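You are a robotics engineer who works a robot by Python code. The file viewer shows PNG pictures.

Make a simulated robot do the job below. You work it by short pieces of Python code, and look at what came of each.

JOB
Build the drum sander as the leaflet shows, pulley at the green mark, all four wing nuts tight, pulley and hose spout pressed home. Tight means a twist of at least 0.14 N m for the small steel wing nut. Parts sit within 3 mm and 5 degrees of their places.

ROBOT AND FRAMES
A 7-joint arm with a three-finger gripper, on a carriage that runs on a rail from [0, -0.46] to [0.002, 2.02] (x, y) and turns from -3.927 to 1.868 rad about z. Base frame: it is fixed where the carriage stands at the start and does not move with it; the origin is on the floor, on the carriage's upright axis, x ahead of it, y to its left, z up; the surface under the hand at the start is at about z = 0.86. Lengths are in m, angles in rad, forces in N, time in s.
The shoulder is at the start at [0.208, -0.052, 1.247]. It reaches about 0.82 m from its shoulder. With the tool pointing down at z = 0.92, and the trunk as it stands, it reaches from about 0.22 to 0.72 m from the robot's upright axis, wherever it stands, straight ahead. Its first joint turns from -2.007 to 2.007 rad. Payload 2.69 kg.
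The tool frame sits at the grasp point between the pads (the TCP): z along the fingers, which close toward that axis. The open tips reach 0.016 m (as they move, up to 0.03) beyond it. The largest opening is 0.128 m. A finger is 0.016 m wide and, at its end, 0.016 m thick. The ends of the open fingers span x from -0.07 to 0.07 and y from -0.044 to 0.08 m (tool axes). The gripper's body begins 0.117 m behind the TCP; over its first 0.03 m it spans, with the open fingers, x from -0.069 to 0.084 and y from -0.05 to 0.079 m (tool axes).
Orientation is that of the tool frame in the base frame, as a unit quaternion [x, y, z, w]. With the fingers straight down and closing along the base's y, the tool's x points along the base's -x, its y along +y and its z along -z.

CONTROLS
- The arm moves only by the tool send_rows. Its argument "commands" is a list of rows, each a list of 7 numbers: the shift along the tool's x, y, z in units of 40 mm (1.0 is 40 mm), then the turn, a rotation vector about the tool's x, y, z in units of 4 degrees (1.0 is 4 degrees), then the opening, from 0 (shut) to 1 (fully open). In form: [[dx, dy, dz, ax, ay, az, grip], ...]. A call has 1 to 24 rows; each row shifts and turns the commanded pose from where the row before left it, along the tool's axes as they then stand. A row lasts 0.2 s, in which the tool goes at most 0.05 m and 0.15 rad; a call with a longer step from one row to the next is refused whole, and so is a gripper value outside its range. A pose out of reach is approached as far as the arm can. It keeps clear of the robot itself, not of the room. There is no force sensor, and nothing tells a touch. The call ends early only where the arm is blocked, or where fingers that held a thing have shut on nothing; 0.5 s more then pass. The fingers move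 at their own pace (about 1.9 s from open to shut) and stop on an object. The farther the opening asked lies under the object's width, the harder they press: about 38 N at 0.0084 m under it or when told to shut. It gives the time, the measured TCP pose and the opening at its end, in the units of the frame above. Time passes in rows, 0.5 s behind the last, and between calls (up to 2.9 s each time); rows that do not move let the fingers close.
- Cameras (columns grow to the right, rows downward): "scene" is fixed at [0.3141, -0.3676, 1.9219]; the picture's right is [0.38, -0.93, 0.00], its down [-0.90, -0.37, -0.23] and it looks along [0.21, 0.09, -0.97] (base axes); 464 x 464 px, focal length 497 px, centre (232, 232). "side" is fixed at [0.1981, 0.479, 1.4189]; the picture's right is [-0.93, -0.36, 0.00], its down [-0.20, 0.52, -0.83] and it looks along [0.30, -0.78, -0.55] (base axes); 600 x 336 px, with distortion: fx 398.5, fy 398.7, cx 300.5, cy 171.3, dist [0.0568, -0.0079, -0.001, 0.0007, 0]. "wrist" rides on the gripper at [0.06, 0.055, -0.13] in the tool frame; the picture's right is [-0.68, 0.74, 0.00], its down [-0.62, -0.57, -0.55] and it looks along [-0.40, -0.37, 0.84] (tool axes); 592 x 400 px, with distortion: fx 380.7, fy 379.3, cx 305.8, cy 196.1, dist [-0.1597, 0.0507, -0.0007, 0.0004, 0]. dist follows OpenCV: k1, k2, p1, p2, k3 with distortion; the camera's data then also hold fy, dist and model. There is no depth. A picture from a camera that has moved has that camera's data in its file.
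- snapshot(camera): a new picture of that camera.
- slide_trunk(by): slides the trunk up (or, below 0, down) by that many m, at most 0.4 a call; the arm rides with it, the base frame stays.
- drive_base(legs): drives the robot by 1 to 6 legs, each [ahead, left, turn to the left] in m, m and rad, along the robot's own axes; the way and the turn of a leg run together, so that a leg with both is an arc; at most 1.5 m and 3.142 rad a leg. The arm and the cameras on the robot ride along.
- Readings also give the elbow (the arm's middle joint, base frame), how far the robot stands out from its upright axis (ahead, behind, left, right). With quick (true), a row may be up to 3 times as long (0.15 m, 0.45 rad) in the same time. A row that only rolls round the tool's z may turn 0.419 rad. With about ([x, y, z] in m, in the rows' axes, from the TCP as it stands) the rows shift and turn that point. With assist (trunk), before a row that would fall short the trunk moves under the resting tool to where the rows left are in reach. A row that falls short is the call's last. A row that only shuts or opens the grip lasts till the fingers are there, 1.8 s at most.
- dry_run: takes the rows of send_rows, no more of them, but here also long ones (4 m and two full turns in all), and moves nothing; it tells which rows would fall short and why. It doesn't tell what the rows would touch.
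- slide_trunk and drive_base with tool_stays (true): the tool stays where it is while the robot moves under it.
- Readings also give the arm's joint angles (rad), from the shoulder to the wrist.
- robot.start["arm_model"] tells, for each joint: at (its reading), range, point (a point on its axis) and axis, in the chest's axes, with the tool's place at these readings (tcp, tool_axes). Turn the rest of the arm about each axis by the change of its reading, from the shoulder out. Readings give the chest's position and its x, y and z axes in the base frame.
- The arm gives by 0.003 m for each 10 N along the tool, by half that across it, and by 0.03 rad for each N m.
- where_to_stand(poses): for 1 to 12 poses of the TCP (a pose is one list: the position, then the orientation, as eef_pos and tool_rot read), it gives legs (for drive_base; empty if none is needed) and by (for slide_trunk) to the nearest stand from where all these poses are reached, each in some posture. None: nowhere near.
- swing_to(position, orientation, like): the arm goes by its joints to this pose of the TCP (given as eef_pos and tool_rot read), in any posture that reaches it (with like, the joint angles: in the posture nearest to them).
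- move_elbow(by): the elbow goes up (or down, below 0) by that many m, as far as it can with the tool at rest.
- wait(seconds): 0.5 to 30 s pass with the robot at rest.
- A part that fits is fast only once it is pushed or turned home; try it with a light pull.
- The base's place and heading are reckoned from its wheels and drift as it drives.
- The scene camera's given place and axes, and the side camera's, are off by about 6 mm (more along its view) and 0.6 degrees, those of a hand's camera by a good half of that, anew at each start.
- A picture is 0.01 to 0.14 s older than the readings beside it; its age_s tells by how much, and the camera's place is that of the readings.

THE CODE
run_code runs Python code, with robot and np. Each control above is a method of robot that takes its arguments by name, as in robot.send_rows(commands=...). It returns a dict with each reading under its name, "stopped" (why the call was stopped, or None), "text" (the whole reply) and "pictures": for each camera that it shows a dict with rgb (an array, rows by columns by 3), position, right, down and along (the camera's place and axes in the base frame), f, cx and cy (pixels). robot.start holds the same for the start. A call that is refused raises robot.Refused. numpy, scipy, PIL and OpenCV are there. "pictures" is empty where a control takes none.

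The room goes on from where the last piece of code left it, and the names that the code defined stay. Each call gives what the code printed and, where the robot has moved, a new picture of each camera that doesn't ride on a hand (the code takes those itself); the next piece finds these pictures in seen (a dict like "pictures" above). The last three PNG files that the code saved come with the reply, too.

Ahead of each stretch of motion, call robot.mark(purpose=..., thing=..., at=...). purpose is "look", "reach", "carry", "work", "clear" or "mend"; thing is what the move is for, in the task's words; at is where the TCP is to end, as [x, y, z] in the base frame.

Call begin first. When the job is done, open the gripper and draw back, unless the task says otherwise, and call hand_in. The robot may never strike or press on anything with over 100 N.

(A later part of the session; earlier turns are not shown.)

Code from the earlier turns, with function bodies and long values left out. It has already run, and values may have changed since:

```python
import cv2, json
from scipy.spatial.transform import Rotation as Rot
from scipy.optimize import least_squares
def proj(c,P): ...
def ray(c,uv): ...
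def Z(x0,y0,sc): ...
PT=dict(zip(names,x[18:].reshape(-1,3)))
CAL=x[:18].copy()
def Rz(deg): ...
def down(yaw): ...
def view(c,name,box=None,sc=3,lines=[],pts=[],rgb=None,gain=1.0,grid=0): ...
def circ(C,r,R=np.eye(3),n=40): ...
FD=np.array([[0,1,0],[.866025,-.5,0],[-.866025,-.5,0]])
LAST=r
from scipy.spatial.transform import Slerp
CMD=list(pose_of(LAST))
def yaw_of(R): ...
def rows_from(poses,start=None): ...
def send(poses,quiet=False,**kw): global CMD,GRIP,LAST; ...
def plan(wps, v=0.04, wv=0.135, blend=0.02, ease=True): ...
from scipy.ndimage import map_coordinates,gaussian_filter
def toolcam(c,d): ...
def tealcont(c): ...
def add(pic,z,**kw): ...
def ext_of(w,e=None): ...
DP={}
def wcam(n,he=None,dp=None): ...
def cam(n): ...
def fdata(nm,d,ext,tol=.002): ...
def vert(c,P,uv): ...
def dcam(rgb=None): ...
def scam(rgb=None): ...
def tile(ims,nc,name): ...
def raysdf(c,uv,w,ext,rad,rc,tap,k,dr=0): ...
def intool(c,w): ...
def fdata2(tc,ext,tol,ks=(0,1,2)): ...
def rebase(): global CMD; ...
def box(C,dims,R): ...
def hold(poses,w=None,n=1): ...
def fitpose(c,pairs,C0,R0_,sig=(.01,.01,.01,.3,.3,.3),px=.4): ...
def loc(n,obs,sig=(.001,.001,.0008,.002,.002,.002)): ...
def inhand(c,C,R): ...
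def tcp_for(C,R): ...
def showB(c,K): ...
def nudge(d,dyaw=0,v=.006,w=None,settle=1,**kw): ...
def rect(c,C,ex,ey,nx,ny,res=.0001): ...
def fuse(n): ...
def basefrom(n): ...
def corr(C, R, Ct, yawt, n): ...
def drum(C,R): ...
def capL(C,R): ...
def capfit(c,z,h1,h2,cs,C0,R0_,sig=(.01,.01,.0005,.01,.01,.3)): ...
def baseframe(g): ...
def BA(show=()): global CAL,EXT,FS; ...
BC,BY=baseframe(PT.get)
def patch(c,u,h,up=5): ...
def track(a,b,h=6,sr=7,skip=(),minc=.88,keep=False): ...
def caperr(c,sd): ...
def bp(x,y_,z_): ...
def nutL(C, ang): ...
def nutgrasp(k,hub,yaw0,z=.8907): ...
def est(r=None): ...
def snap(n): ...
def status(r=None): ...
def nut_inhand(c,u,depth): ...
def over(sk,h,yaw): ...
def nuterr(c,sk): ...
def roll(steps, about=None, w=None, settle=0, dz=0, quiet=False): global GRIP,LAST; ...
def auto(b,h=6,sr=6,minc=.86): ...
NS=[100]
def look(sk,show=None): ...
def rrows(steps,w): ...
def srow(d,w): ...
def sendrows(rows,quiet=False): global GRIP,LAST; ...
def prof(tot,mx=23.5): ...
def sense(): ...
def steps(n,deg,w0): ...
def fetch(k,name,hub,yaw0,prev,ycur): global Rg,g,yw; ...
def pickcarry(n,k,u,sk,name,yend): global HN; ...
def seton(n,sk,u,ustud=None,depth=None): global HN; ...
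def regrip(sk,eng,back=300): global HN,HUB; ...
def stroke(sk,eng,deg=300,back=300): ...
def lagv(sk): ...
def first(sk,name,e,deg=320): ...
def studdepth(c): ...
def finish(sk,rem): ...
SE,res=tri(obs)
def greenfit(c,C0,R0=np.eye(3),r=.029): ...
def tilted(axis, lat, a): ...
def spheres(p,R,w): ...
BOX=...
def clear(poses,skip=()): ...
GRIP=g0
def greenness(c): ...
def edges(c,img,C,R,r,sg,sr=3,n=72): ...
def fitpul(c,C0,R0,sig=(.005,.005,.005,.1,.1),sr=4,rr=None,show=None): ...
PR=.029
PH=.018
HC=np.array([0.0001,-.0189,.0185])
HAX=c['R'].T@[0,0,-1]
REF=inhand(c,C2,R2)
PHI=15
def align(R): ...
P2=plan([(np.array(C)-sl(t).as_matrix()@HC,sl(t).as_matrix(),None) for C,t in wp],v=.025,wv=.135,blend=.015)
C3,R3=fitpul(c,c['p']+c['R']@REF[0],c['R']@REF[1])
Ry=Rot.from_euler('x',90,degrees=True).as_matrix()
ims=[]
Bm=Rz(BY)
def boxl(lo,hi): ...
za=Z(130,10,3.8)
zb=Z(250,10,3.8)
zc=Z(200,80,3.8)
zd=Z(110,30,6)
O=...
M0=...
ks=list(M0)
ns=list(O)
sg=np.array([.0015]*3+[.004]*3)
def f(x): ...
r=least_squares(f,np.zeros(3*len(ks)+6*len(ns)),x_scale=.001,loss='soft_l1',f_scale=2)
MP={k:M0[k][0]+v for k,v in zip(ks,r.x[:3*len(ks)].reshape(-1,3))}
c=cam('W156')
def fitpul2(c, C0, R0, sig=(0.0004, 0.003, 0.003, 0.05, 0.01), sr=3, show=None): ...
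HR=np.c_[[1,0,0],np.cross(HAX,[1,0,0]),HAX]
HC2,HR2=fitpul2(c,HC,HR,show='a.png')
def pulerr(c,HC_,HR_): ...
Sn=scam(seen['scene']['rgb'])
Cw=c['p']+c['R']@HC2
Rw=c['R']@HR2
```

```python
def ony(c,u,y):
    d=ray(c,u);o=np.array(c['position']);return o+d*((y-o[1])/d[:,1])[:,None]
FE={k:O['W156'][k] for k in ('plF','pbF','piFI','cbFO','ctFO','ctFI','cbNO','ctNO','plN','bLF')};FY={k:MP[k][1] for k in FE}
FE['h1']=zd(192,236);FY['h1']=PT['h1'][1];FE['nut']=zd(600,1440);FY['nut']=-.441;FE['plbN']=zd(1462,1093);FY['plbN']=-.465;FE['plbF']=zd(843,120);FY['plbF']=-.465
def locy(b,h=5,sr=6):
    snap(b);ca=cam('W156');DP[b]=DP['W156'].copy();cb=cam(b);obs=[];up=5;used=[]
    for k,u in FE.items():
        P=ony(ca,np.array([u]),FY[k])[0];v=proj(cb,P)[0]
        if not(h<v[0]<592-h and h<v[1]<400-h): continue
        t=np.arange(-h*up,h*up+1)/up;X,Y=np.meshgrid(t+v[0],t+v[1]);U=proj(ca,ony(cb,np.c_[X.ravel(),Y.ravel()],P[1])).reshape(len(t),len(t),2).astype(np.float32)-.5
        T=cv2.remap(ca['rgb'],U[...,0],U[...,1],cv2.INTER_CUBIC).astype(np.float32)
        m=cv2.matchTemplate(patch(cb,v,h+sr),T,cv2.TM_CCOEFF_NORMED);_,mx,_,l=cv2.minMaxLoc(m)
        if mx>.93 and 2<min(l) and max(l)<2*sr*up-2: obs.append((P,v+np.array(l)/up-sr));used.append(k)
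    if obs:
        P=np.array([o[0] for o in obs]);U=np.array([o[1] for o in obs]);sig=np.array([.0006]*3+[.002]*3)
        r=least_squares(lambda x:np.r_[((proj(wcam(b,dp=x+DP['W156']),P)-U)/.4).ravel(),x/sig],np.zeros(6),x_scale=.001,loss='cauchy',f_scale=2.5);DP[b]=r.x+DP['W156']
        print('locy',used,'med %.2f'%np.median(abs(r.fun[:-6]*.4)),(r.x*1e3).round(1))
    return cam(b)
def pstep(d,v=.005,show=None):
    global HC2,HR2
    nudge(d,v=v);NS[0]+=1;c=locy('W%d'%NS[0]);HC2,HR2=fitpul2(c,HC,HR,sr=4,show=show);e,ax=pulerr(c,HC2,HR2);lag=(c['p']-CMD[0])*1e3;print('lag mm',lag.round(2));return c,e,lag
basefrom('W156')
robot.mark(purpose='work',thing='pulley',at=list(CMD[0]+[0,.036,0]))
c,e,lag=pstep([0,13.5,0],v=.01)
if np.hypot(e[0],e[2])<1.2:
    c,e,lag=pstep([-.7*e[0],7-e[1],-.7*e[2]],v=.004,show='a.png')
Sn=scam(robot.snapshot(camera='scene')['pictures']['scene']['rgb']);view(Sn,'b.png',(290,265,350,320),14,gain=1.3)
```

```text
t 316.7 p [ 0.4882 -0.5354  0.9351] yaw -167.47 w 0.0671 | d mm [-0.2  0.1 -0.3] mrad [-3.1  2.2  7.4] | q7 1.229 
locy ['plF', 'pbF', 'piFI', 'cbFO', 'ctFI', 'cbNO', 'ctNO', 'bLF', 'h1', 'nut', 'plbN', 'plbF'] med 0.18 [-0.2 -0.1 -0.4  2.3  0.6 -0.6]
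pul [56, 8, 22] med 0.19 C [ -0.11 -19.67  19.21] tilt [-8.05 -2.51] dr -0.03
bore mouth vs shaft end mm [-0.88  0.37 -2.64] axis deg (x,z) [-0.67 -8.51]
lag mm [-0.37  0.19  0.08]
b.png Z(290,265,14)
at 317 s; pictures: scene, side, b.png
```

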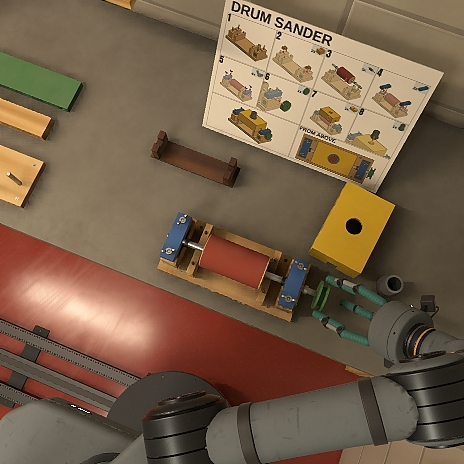

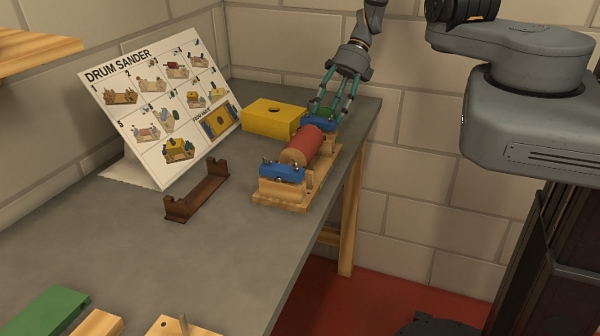

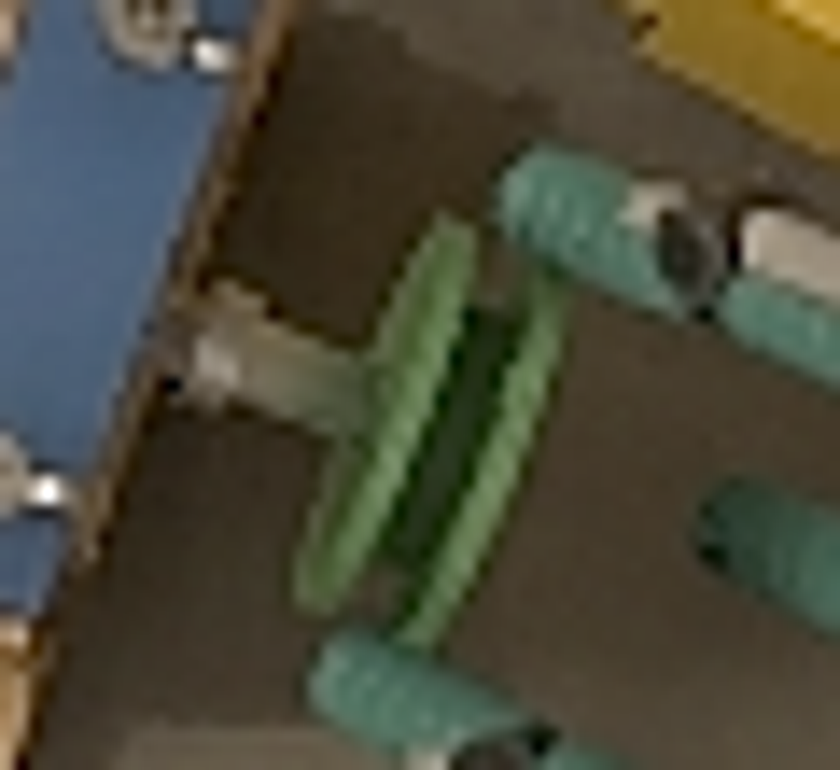

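```python
cb_=snap('W158');NS[0]=158
ims=[]
for k in ('W156','W157','W158'):
    tc=toolcam(cam(k),CAL[12:18]);ims.append(view(tc,None,(190,120,340,270),4.4,[circ(HC,PR,HR,90),circ(HC,.0062,HR),circ(HC+HAX*PH,PR,HR,90),circ(HC+HAX*PH,.0062,HR)],gain=1.5))
for k in ('W156','W157','W158'): ims.append(view(cam(k),None,(190,120,340,270),4.4,gain=1.5))
tile(ims,3,'a.png')
```

```text
at 317 s; pictures: a.png
```

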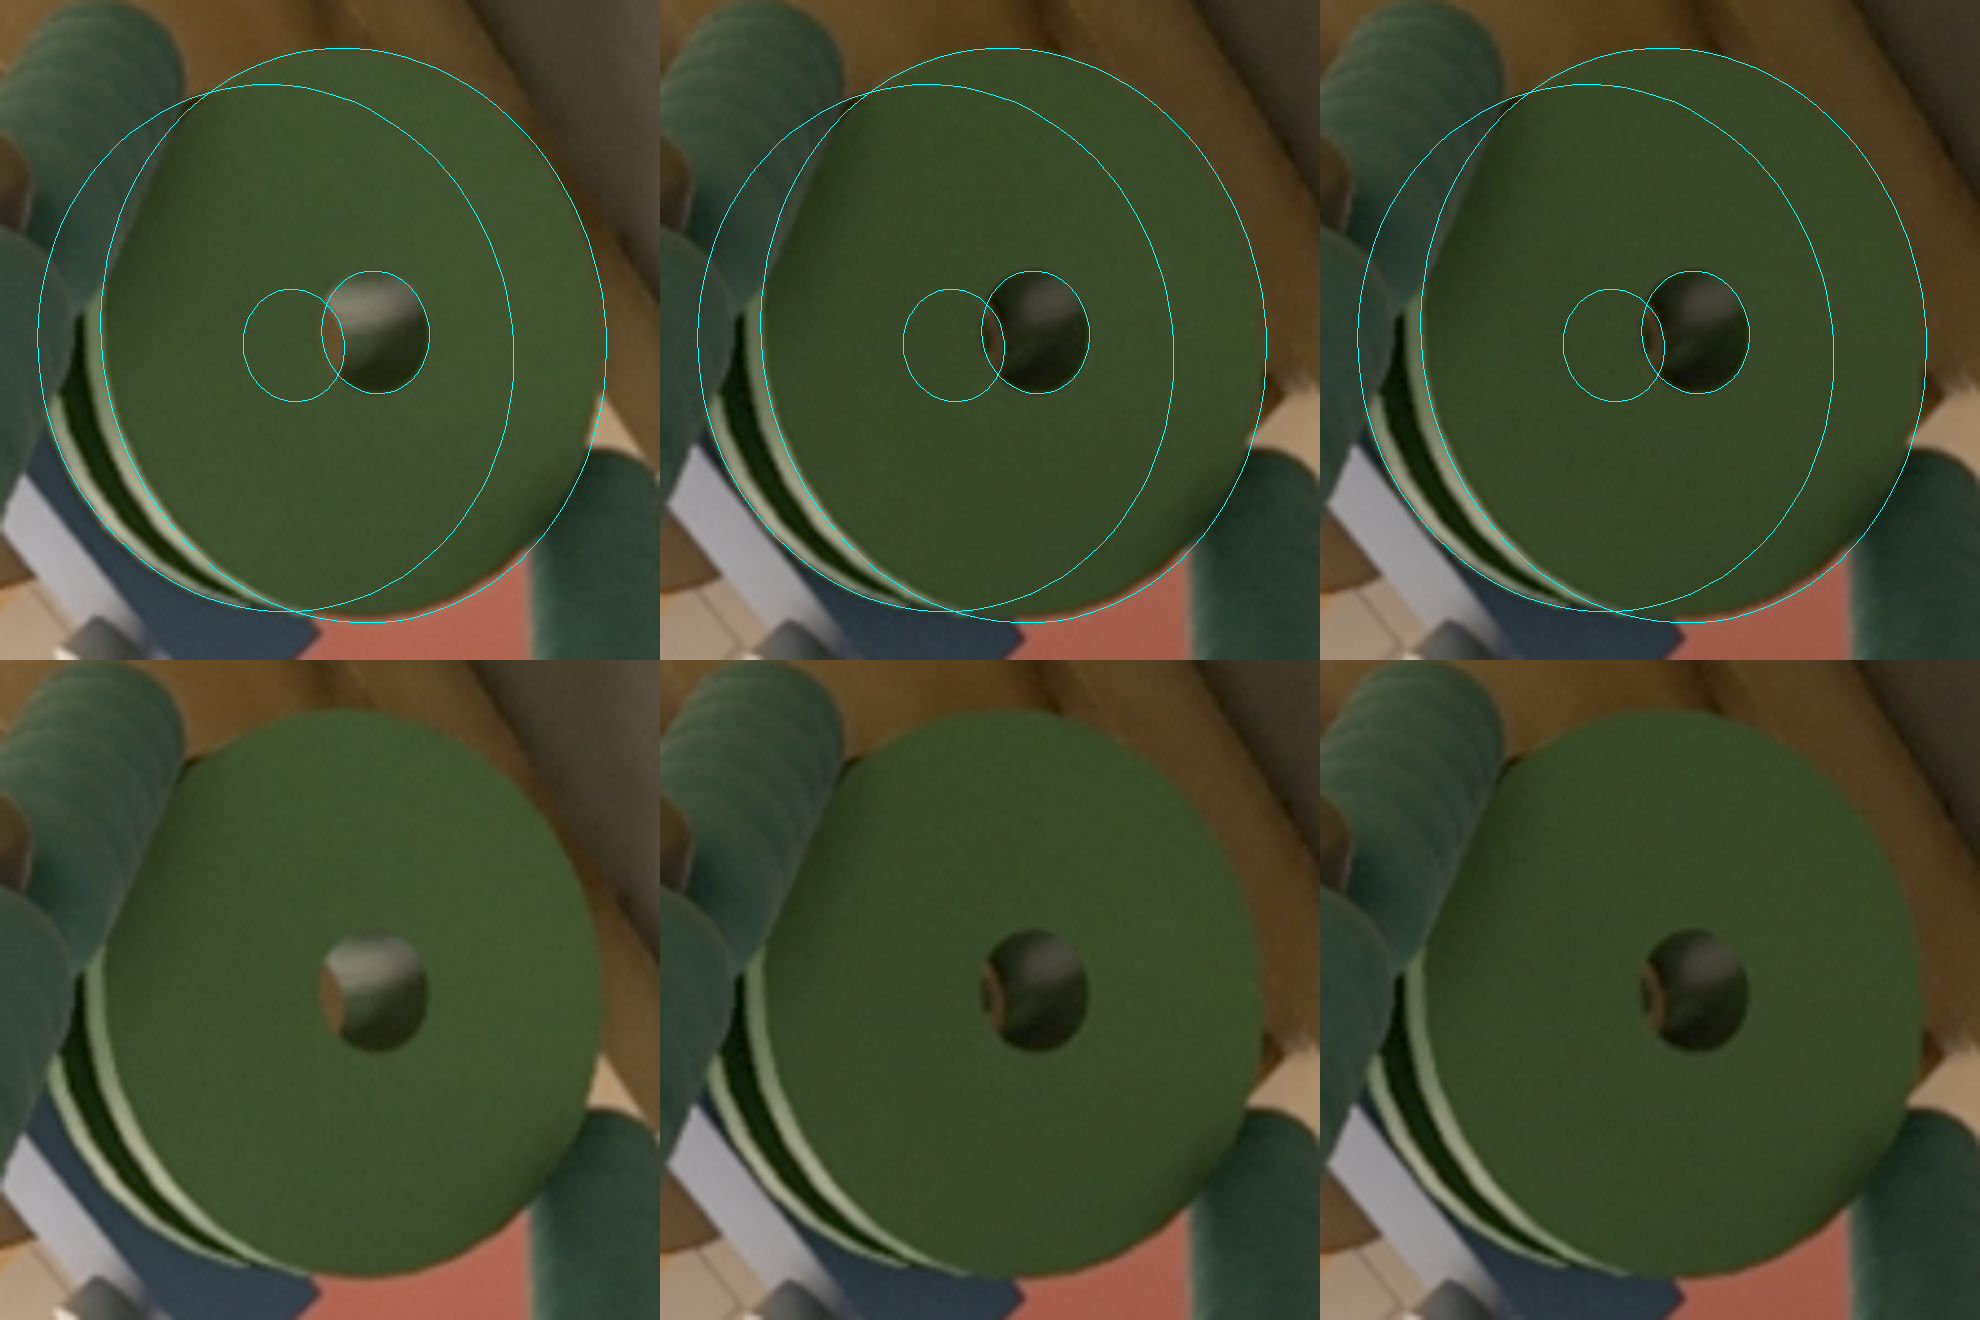

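```python
def pstep(d,v=.005,w=None):
    nudge(d,v=v,w=w);NS[0]+=1;c=locy('W%d'%NS[0]);fitpul2(c,HC,HR,sr=1.6);e,ax=pulerr(c,HC,HR);lag=(c['p']-CMD[0])*1e3;print('lag mm',lag.round(2));return c,e,lag
def pshow(cs):
    Sn=scam(robot.snapshot(camera='scene')['pictures']['scene']['rgb'])
    tile([view(toolcam(c,CAL[12:18]),None,(190,120,340,270),4.4,[circ(HC,PR,HR,90),circ(HC+HAX*PH,PR,HR,90)],gain=1.5) for c in cs]+[view(Sn,None,(285,262,345,322),11,gain=1.3)],3,'a.png')
e,_=pulerr(c,HC,HR)
c1,e,lag=pstep([-.6*e[0],7-e[1],-.6*e[2]],v=.004);cs=[c1]
if lag[1]>-1.5:
    c2,e,lag=pstep([0,10,0],v=.005);cs.append(c2)
pshow(cs)
```

```text
bore mouth vs shaft end mm [-0.56 -0.47  0.1 ] axis deg (x,z) [-0.29 -0.12]
t 317.8 p [ 0.4881 -0.5288  0.9354] yaw -167.66 w 0.0671 | d mm [-0.6 -0.7  0.1] mrad [-4.4  0.7  3.1] | q7 1.225 
locy ['plF', 'pbF', 'ctFI', 'bLF', 'h1', 'nut', 'plbN', 'plbF'] med 0.17 [ 0.3  0.1 -0.5  2.1  0.8  1.3]
pul [93, 6, 30] med 0.13 C [  0.06 -19.04  18.84] tilt [0.03 0.58] dr -0.13
bore mouth vs shaft end mm [-0.06  6.36  0.26] axis deg (x,z) [-0.16 -0.2 ]
lag mm [-0.31 -0.45  0.36]
t 318.9 p [ 0.4887 -0.5178  0.9353] yaw -167.42 w 0.0671 | d mm [0.  0.2 0. ] mrad [-2.   1.2  7.4] | q7 1.218 
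locy ['plF', 'pbF', 'ctFI', 'cbNO', 'bLF', 'h1', 'nut', 'plbN', 'plbF'] med 0.15 [-0.5 -1.1 -1.1  0.9  1.5 -1.1]
pul [91, 3, 25] med 0.14 C [ -0.09 -19.19  19.23] tilt [0.22 0.53] dr -0.02
bore mouth vs shaft end mm [-0.21 16.15 -0.34] axis deg (x,z) [-0.26 -0.14]
lag mm [-0.37 -0.66 -0.28]
at 319 s; pictures: scene, side, a.png
```

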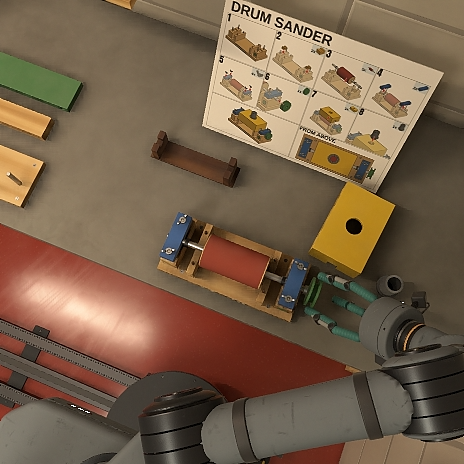

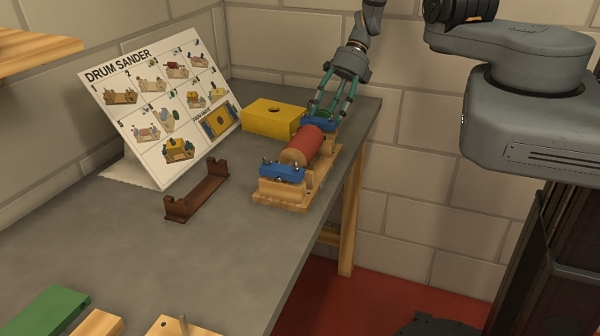

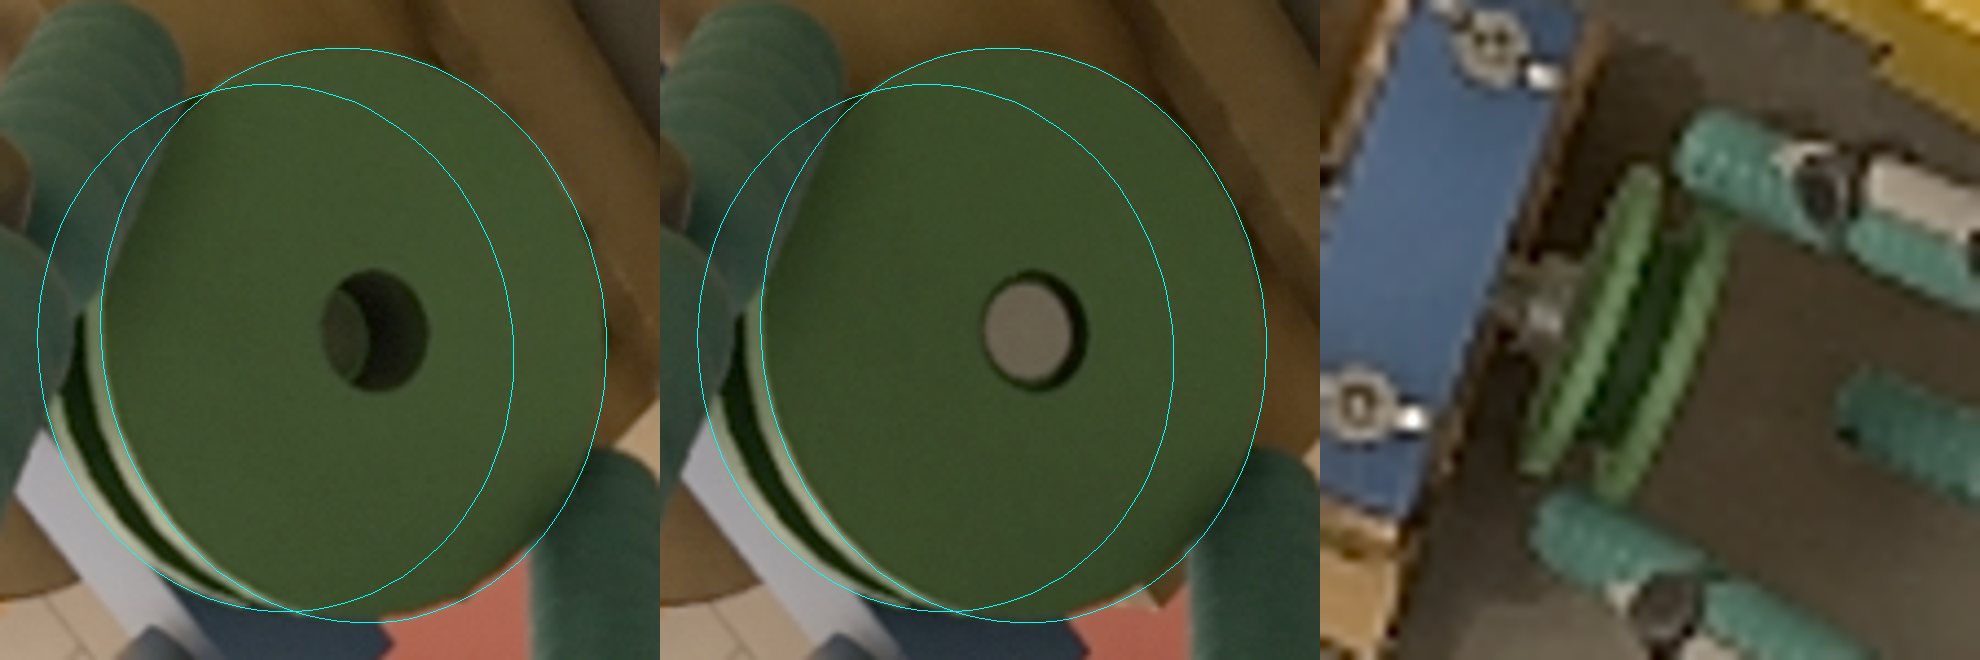

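```python
LAT=np.array([np.sin(np.radians(PHI)),0,-np.cos(np.radians(PHI))])
def protr(c,C=None,R=None):
    if C is None: C,R=fitpul2(c,HC,HR,sig=(.0004,.003,.003,.01,.01),sr=1.8)
    tc=toolcam(c,CAL[12:18]);a=gaussian_filter(c['rgb'][...,0].astype(float),.5);t=np.linspace(0,6.28,40);d=np.c_[np.cos(t),np.sin(t),0*t]@R.T
    f=lambda P:(lambda u:map_coordinates(a,[u[:,1]-.5,u[:,0]-.5],order=1))(proj(tc,P))
    H=np.arange(-.005,.006,.00005);s=[(f(C-R[:,2]*h+d*.0045)-f(C-R[:,2]*h+d*.0051)).mean() for h in H];print('shaft stands out mm %.2f (%.1f)'%(H[np.argmax(s)]*1e3,max(s)));return H[np.argmax(s)]*1e3
protr(c2)
c3,e,lag=pstep(np.array([0,7.5,0])+LAT*.3,v=.003);protr(c3)
pshow([c3])
```

```text
pul [91, 3, 25] med 0.13 C [ -0.09 -19.19  19.24] tilt [0.17 0.55] dr -0.02
shaft stands out mm -1.45 (27.3)
t 320.2 p [ 0.4883 -0.513   0.9359] yaw -167.47 w 0.0671 | d mm [-0.5 -2.4  0.8] mrad [-4.5 -0.3  5.7] | q7 1.211 
locy ['plF', 'pbF', 'ctFI', 'cbNO', 'bLF', 'h1', 'nut', 'plbN', 'plbF'] med 0.17 [ 0.1 -0.7 -1.4  1.5  2.3 -0.8]
pul [86, 3, 16] med 0.15 C [ -0.05 -19.3   19.45] tilt [0.34 0.09] dr -0.03
bore mouth vs shaft end mm [-0.01 21.4  -0.24] axis deg (x,z) [-0.19 -0.24]
lag mm [-0.31 -2.9   0.18]
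pul [86, 3, 16] med 0.15 C [ -0.06 -19.3   19.46] tilt [0.27 0.11] dr -0.04
shaft stands out mm 1.95 (25.3)
at 320 s; pictures: scene, side, a.png
```

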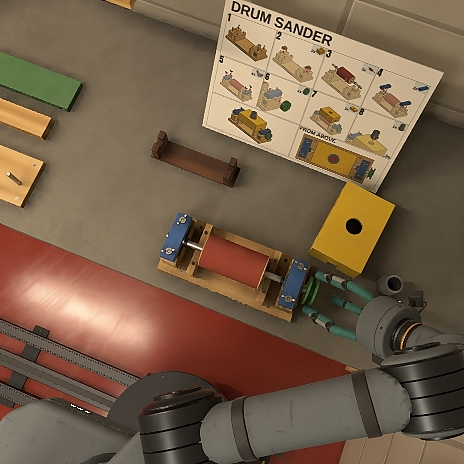

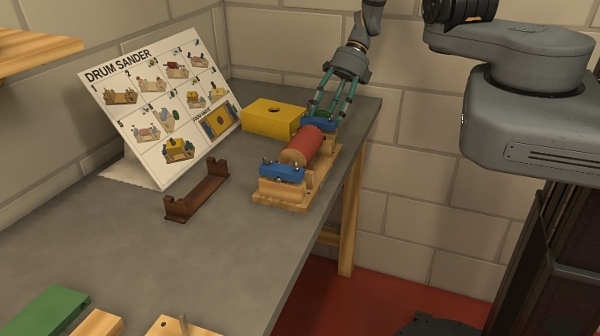

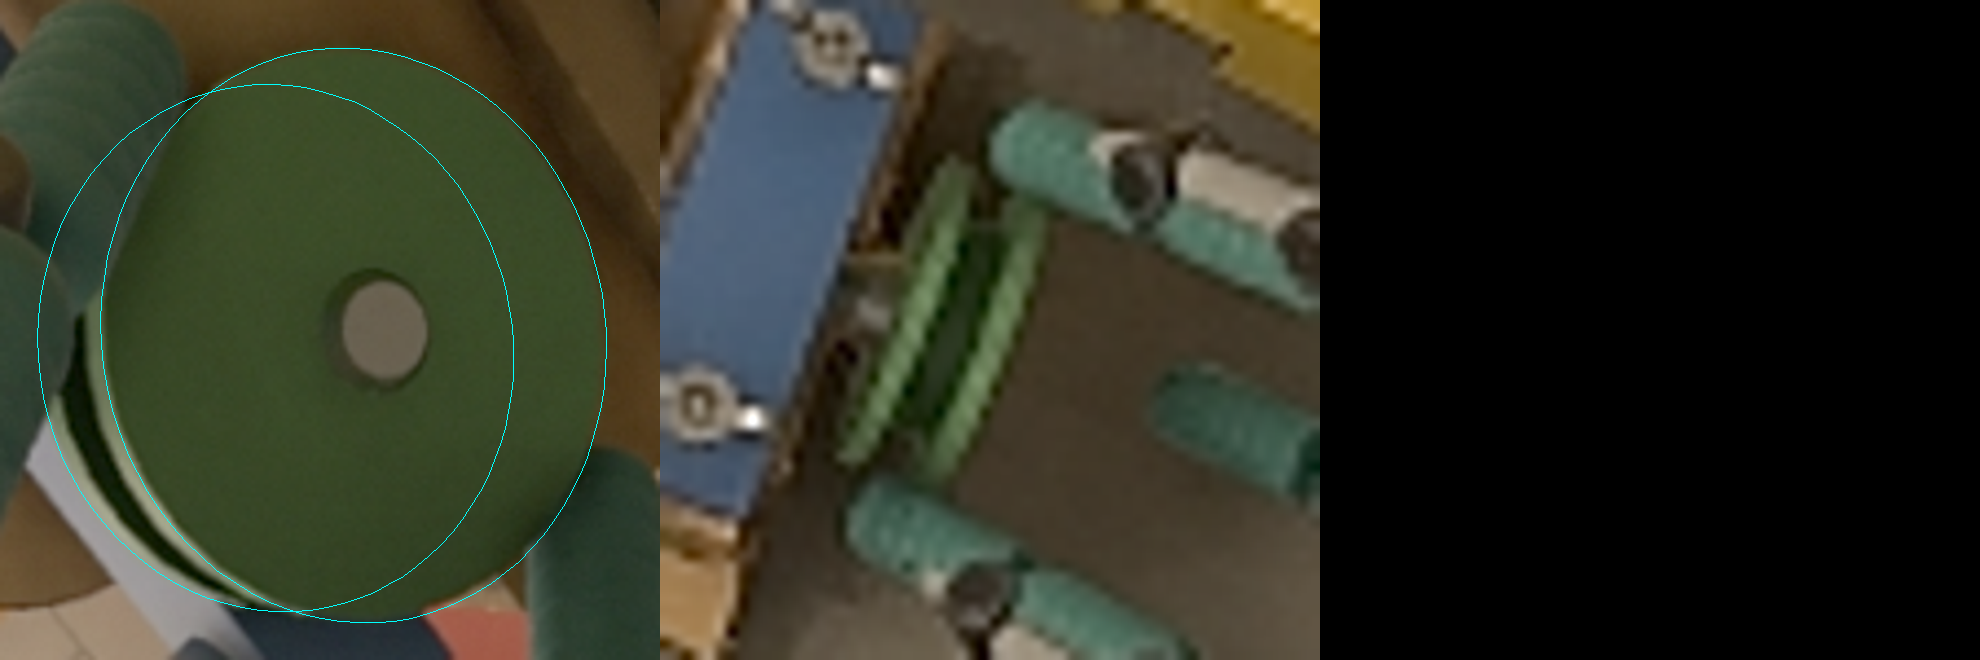

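```python
c4,e,lag=pstep(np.array([0,3,0])+LAT*.8,v=.002);protr(c4)
pshow([c3,c4])
ims=[]
for k in ('W135','W140','W146'):
    c=cam(k);u=proj(c,bp(0,-.160,.933))[0];b=(u[0]-45,u[1]-45,u[0]+45,u[1]+45)
    ims.append(view(c,None,b,7,[circ(MP['se'],.0048,Ry),circ(MP['se']+[0,.021,0],.009,Ry)],gain=1.3))
tile(ims,3,'b.png')
```

```text
t 321.3 p [ 0.4885 -0.5133  0.9358] yaw -167.55 w 0.0671 | d mm [-0.5 -5.8  1.5] mrad [-6.2 -1.   4.1] | q7 1.211 
locy ['plF', 'pbF', 'ctFI', 'cbNO', 'bLF', 'h1', 'nut', 'plbN', 'plbF'] med 0.20 [-0.1 -0.4 -1.4  0.6  1.7 -0.3]
pul [85, 3, 17] med 0.19 C [ -0.04 -19.25  19.4 ] tilt [ 0.53 -0.02] dr -0.04
bore mouth vs shaft end mm [-0.05 21.28 -0.35] axis deg (x,z) [-0.12 -0.39]
lag mm [-0.61 -6.02  0.96]
pul [85, 3, 17] med 0.17 C [ -0.04 -19.25  19.4 ] tilt [ 0.46 -0.01] dr -0.05
shaft stands out mm 1.90 (24.8)
at 321 s; pictures: scene, side, a.png, b.png
```

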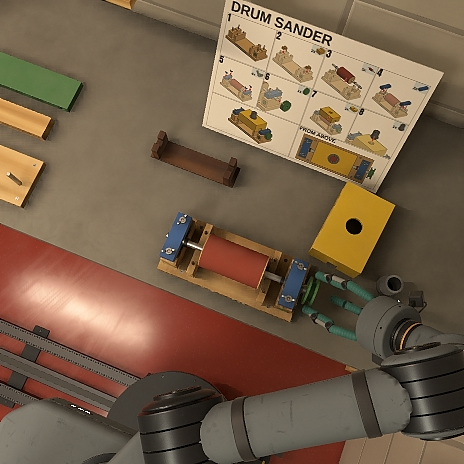

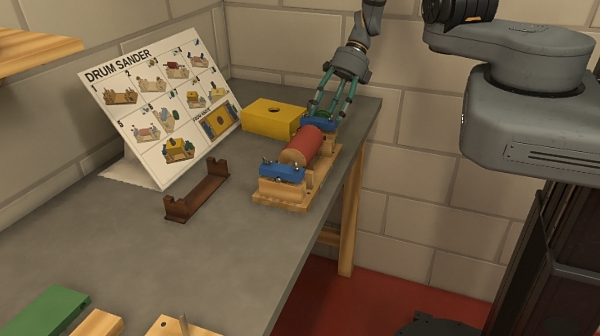

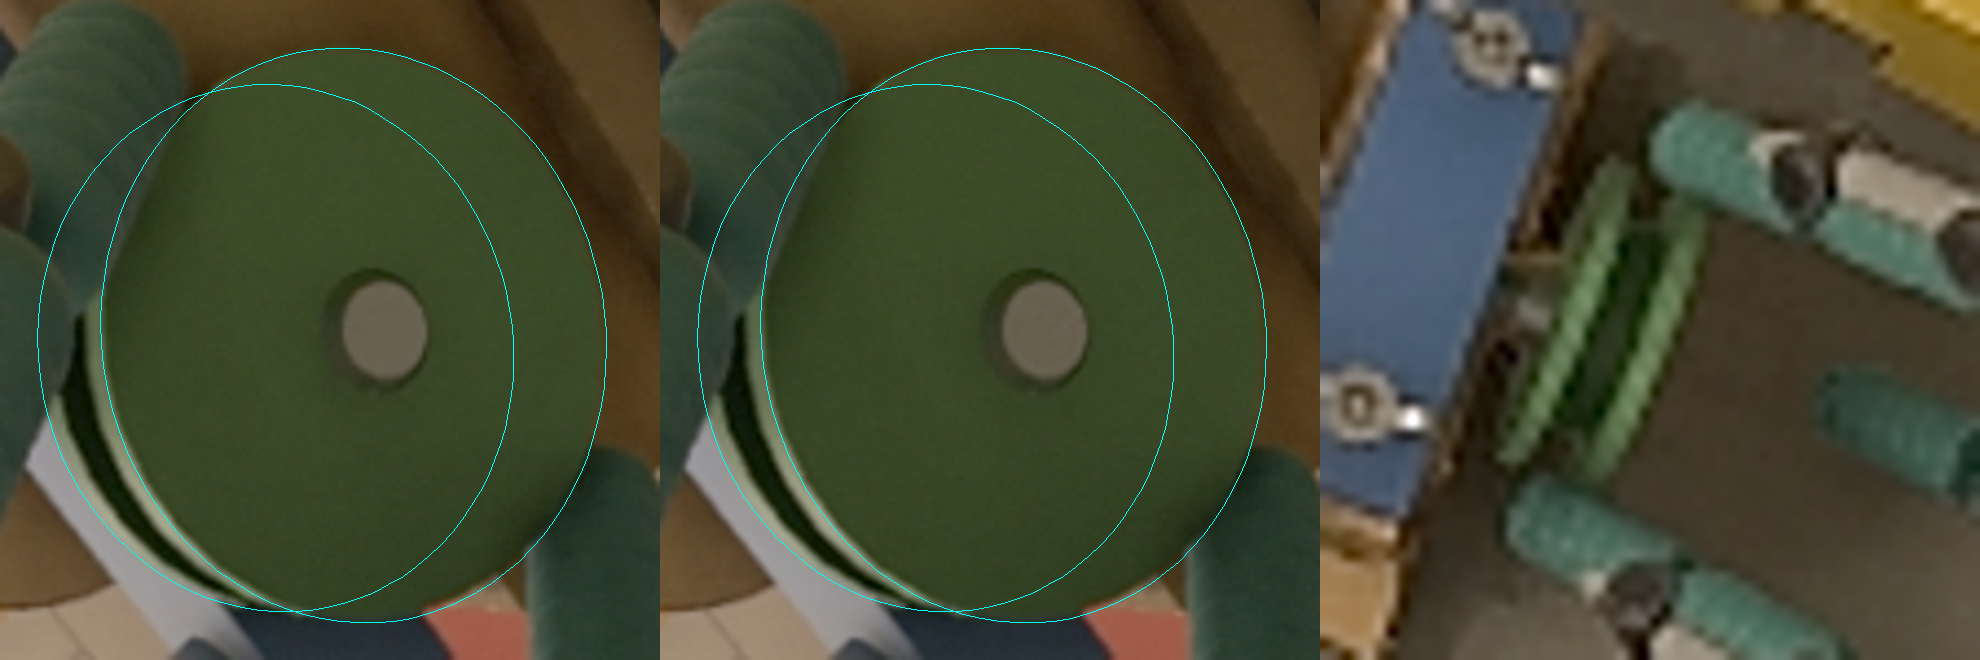

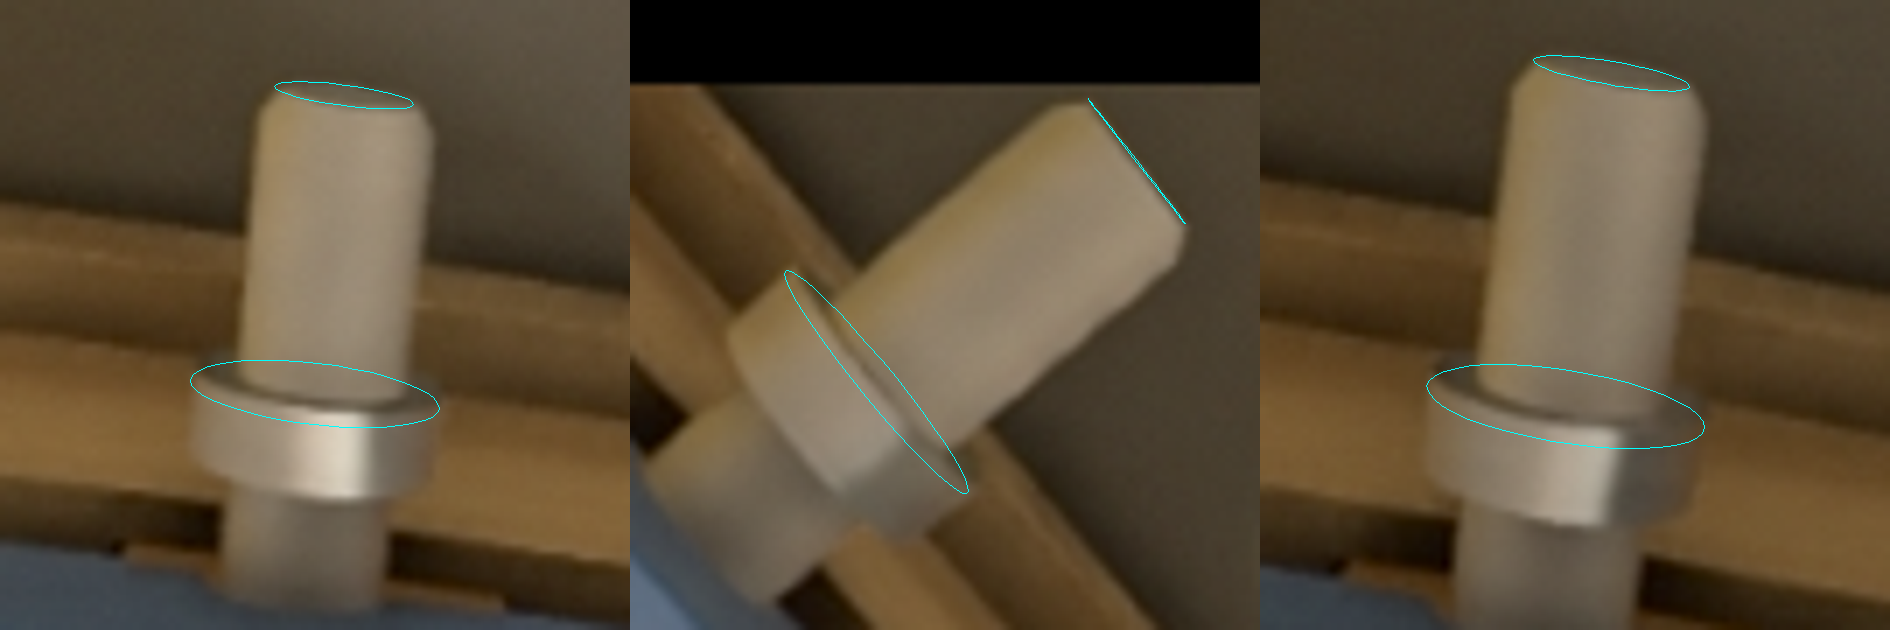

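```python
robot.mark(purpose='work',thing='pulley',at=list(CMD[0]+[0,-.0095,0]))
c5,e,lag=pstep(np.array([0,-9.5,0])-LAT*1.1,v=.003);h5=protr(c5);cs=[c5]
if lag[1]<.9 and h5>1.5:
    c6,e,lag=pstep(np.array([0,-1.3,0]),v=.003);h6=protr(c6);cs.append(c6)
pshow(cs)
```

```text
t 322.6 p [ 0.4881 -0.5165  0.9351] yaw -167.50 w 0.0671 | d mm [-0.5  0.5 -0.2] mrad [-0.7  2.6  6.7] | q7 1.216 
locy ['plF', 'pbF', 'ctFI', 'cbNO', 'bLF', 'h1', 'nut', 'plbN', 'plbF'] med 0.14 [ 0.4  0.7 -0.7  0.6  0.6 -0.3]
pul [89, 3, 17] med 0.14 C [ -0.06 -19.27  19.42] tilt [0.27 0.15] dr -0.03
bore mouth vs shaft end mm [ 0.02 19.16 -0.13] axis deg (x,z) [-0.27 -0.08]
lag mm [-0.14  1.35 -0.12]
pul [88, 3, 17] med 0.14 C [ -0.06 -19.28  19.44] tilt [0.22 0.14] dr -0.03
shaft stands out mm 1.95 (26.4)
at 323 s; pictures: scene, side, a.png
```

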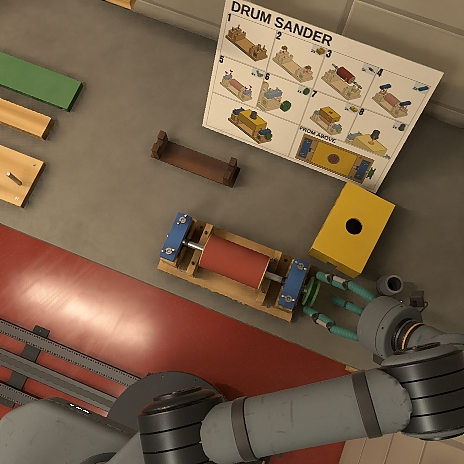

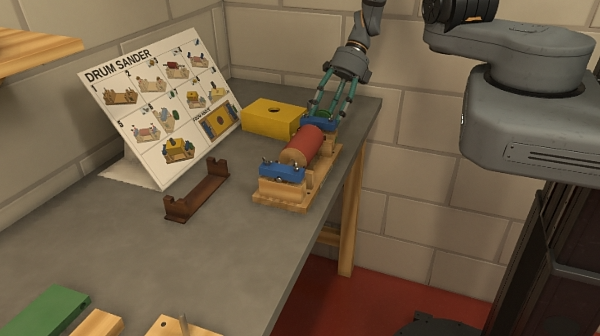

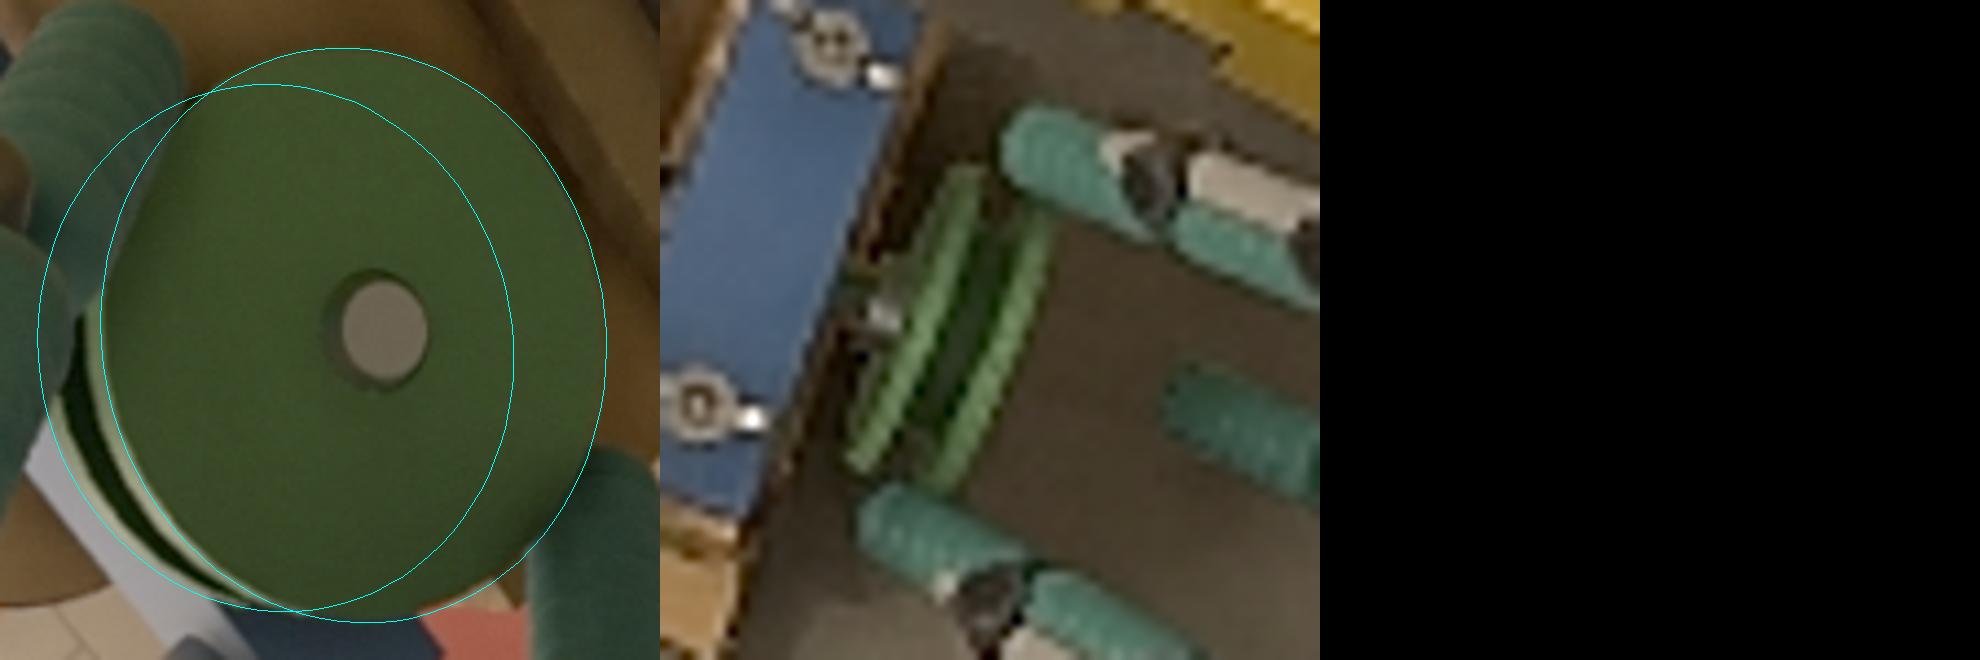

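```python
c6,e,lag=pstep(np.array([0,-1.2,0])-LAT*.3,v=.003);h6=protr(c6)
if h6>1.6 and lag[1]>1.3:
    c7,e,lag=pstep(np.array([0,lag[1]+(21.3-e[1])/2+.3,0])+LAT*.3,v=.003);protr(c7)
pshow([c6])
```

```text
t 323.5 p [ 0.4884 -0.517   0.9351] yaw -167.48 w 0.0671 | d mm [-0.2  1.3 -0.5] mrad [-1.6  2.   6.7] | q7 1.216 
locy ['plF', 'pbF', 'ctFI', 'cbNO', 'bLF', 'h1', 'nut', 'plbN', 'plbF'] med 0.16 [ 0.   1.1 -0.7  1.1  1.5 -0.3]
pul [91, 3, 16] med 0.16 C [ -0.03 -19.22  19.35] tilt [0.27 0.11] dr -0.03
bore mouth vs shaft end mm [-0.01 19.14 -0.15] axis deg (x,z) [-0.27 -0.1 ]
lag mm [-0.09  2.52 -0.42]
pul [91, 3, 16] med 0.16 C [ -0.04 -19.24  19.36] tilt [0.21 0.11] dr -0.04
shaft stands out mm 1.90 (27.5)
t 324.6 p [ 0.4881 -0.5158  0.9355] yaw -167.46 w 0.0671 | d mm [-0.5 -1.5  0.1] mrad [-1.6  1.6  6.8] | q7 1.215 
locy ['plF', 'pbF', 'ctFI', 'cbNO', 'bLF', 'h1', 'nut', 'plbN', 'plbF'] med 0.17 [ 0.3 -0.  -1.1  1.4  0.5 -0.8]
pul [93, 3, 17] med 0.15 C [ -0.06 -19.27  19.44] tilt [0.28 0.08] dr -0.03
bore mouth vs shaft end mm [-0.06 19.21 -0.23] axis deg (x,z) [-0.25 -0.08]
lag mm [-0.24 -1.31 -0.23]
pul [93, 3, 17] med 0.15 C [ -0.06 -19.28  19.45] tilt [0.23 0.09] dr -0.03
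shaft stands out mm 1.90 (27.8)
at 325 s; pictures: scene, side, a.png
```

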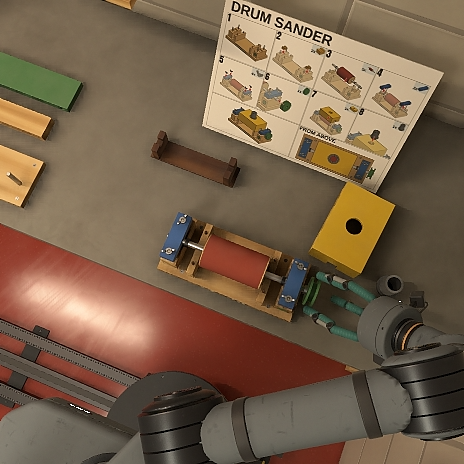

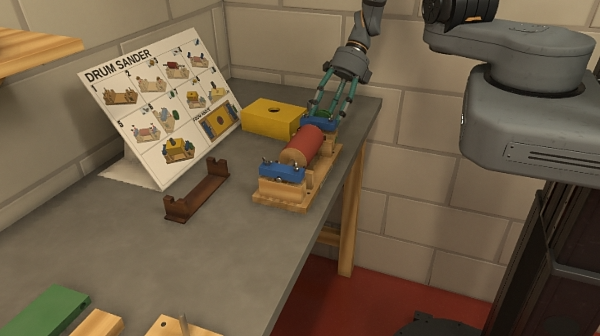

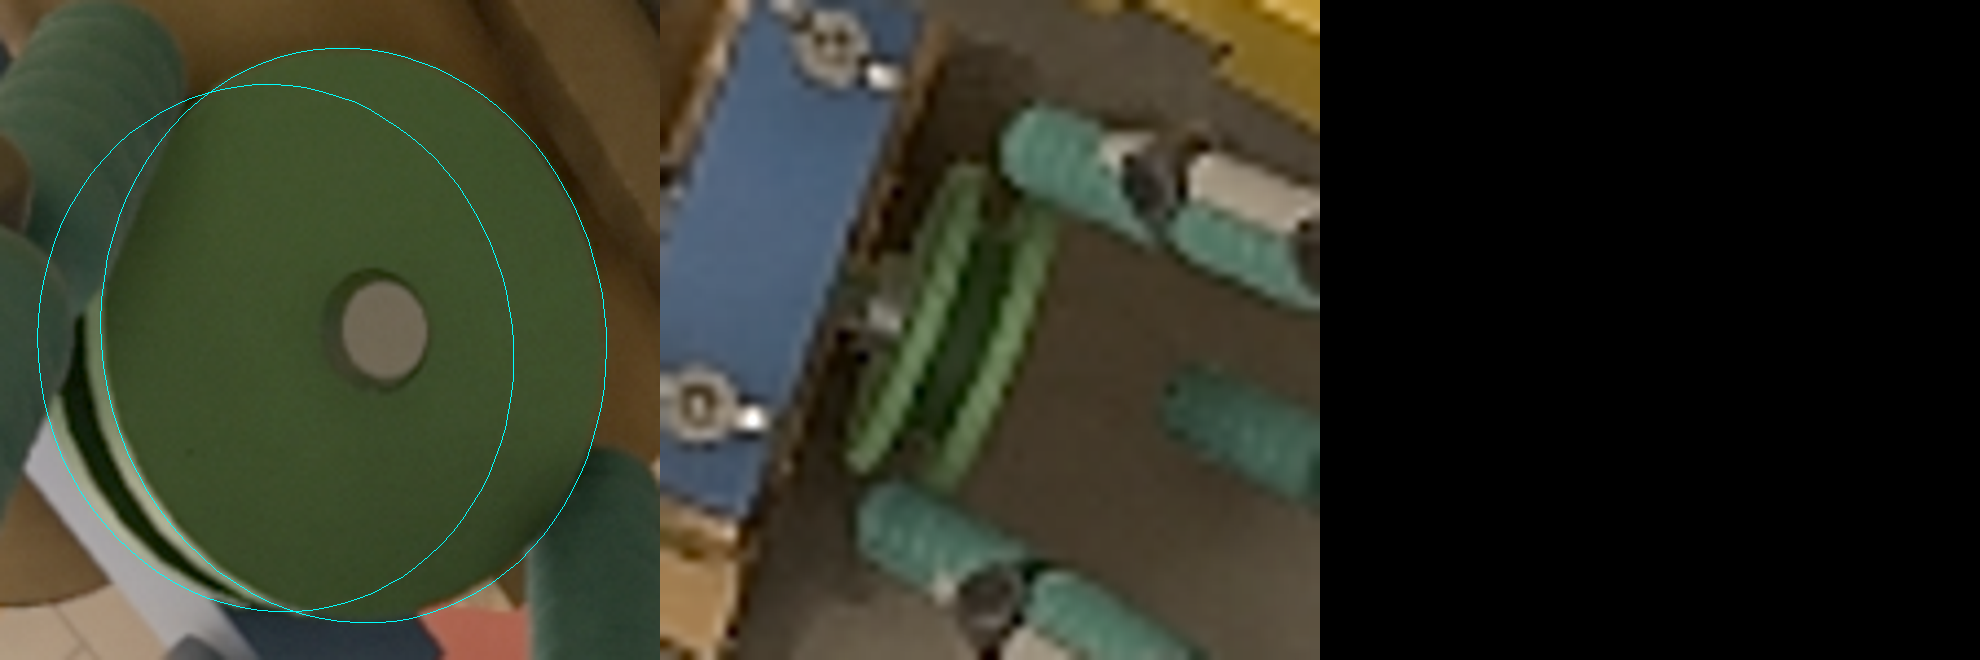

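```python
BOX['pulley']=([.459,-.490,.904],[.519,-.470,.963]);del BOX['shaft']
hy=np.degrees(np.arctan2(*(PT['h4']+PT['h3']-PT['h1']-PT['h2'])[[1,0]]));Hc=(PT['h1']+PT['h2']+PT['h3']+PT['h4'])/4;print(hy,Hc,PT['hc'])
def hoodgrasp(Hc,hy,w,depth=.012,inset=None):
    nrm=Rz(hy+90)@[1,0,0];R_=w/2+.008
    # tool axis so that the gaps at the hole's edge and at the side are alike
    gap=(1.5*R_-.016-.0385)/2 if inset is None else inset
    p=Hc+nrm*(.0165-.008-gap+R_);p[2]=Hc[2]-depth+ext_of(w);return p,down(hy+90-150)
ph,Rh=hoodgrasp(Hc,hy,.066,inset=.0047);print(ph,Rh@FD[2])
sl=Slerp([0,1],Rot.from_matrix([CMD[1],Rh]));print(np.degrees(Rot.from_matrix(CMD[1].T@Rh).magnitude()))
def path3(): return plan([(CMD[0]+[0,-.025,.045],sl(.04).as_matrix(),.080),([.56,-.53,1.03],sl(.55).as_matrix(),.072),(ph+[0,0,.04],Rh,.066)],v=.035,wv=.14)
g0=GRIP;GRIP=.080/.128;P3=path3();GRIP=g0
print(len(P3),clear(P3[1:]));print(robot.dry_run(commands=rows_from(P3))['text'])
```

```text
-7.675004481385713 [ 0.6524 -0.5179  0.9214] [ 0.652  -0.5175  0.9215]
[ 0.6584 -0.4735  0.9385] [-0.1336 -0.991   0.    ]
112.54359208591266
17 {'plate': (np.float64(87.2), 0), 'capR': (np.float64(39.3), 0), 'capL': (np.float64(239.5), 15), 'drum': (np.float64(69.2), 11), 'hood': (np.float64(26.4), 15), 'spout': (np.float64(56.4), 0), 'table': (np.float64(63.8), 0), 'wall': (np.float64(127.8), 0), 'pulley': (np.float64(13.5), 0)}
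every row is in reach
at 325 s; pictures: scene, side
```

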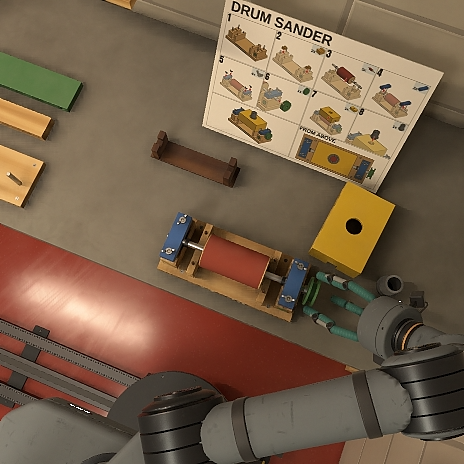

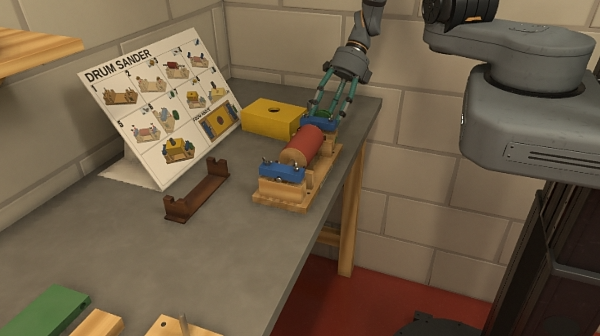

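```python
robot.mark(purpose='clear',thing='pulley',at=list(CMD[0]))
send([(CMD[0],CMD[1],.080/.128)]);c8=locy('W166');NS[0]=166
robot.mark(purpose='reach',thing='hood',at=list(ph))
send(hold(path3()));print(LAST['joint angles'],LAST['chest position'])
c=snap('W167');NS[0]=167
def hoodl(C,R,d=(.166,.110,.061)):
    L=[]
    for i in range(3):
        for a in (-1,1):
            for b in (-1,1):
                P=np.zeros((10,3));P[:,i]=np.linspace(-1,1,10);P[:,(i+1)%3]=a;P[:,(i+2)%3]=b;L.append(C+((P-[0,0,1])*np.array(d)/2)@R.T)
    return L+[circ(C,.0165,R)]
view(c,'a.png',None,3,hoodl(Hc,Rz(hy)),pts=[PT['spt']],gain=1.2)
view(c8,'b.png',(150,80,400,300),3,gain=1.4)
```

```text
t 325.4 p [ 0.4885 -0.5148  0.9368] yaw -167.41 w 0.0801 | d mm [-0.2 -0.4  1.4] mrad [-2.6  0.4  7. ] | q7 1.213 
locy ['plF', 'pbF', 'cbNO', 'h1', 'nut', 'plbN', 'plbF'] med 0.08 [-0.4  0.2 -1.3 -0.4  1.3 -0.4]
t 329.1 p [ 0.6578 -0.4731  0.979 ] yaw -67.45 w 0.0681 | d mm [-0.6  0.4  0.5] mrad [-1.4  1.1  3.8] | q7 0.614 
[0.246, 0.047, 1.037, 1.234, -0.274, 1.018, 0.614] [-0.0005, -0.301, 1.2672]
a.png Z(0,0,3)
b.png Z(150,80,3)
at 329 s; pictures: scene, side, a.png, b.png
```

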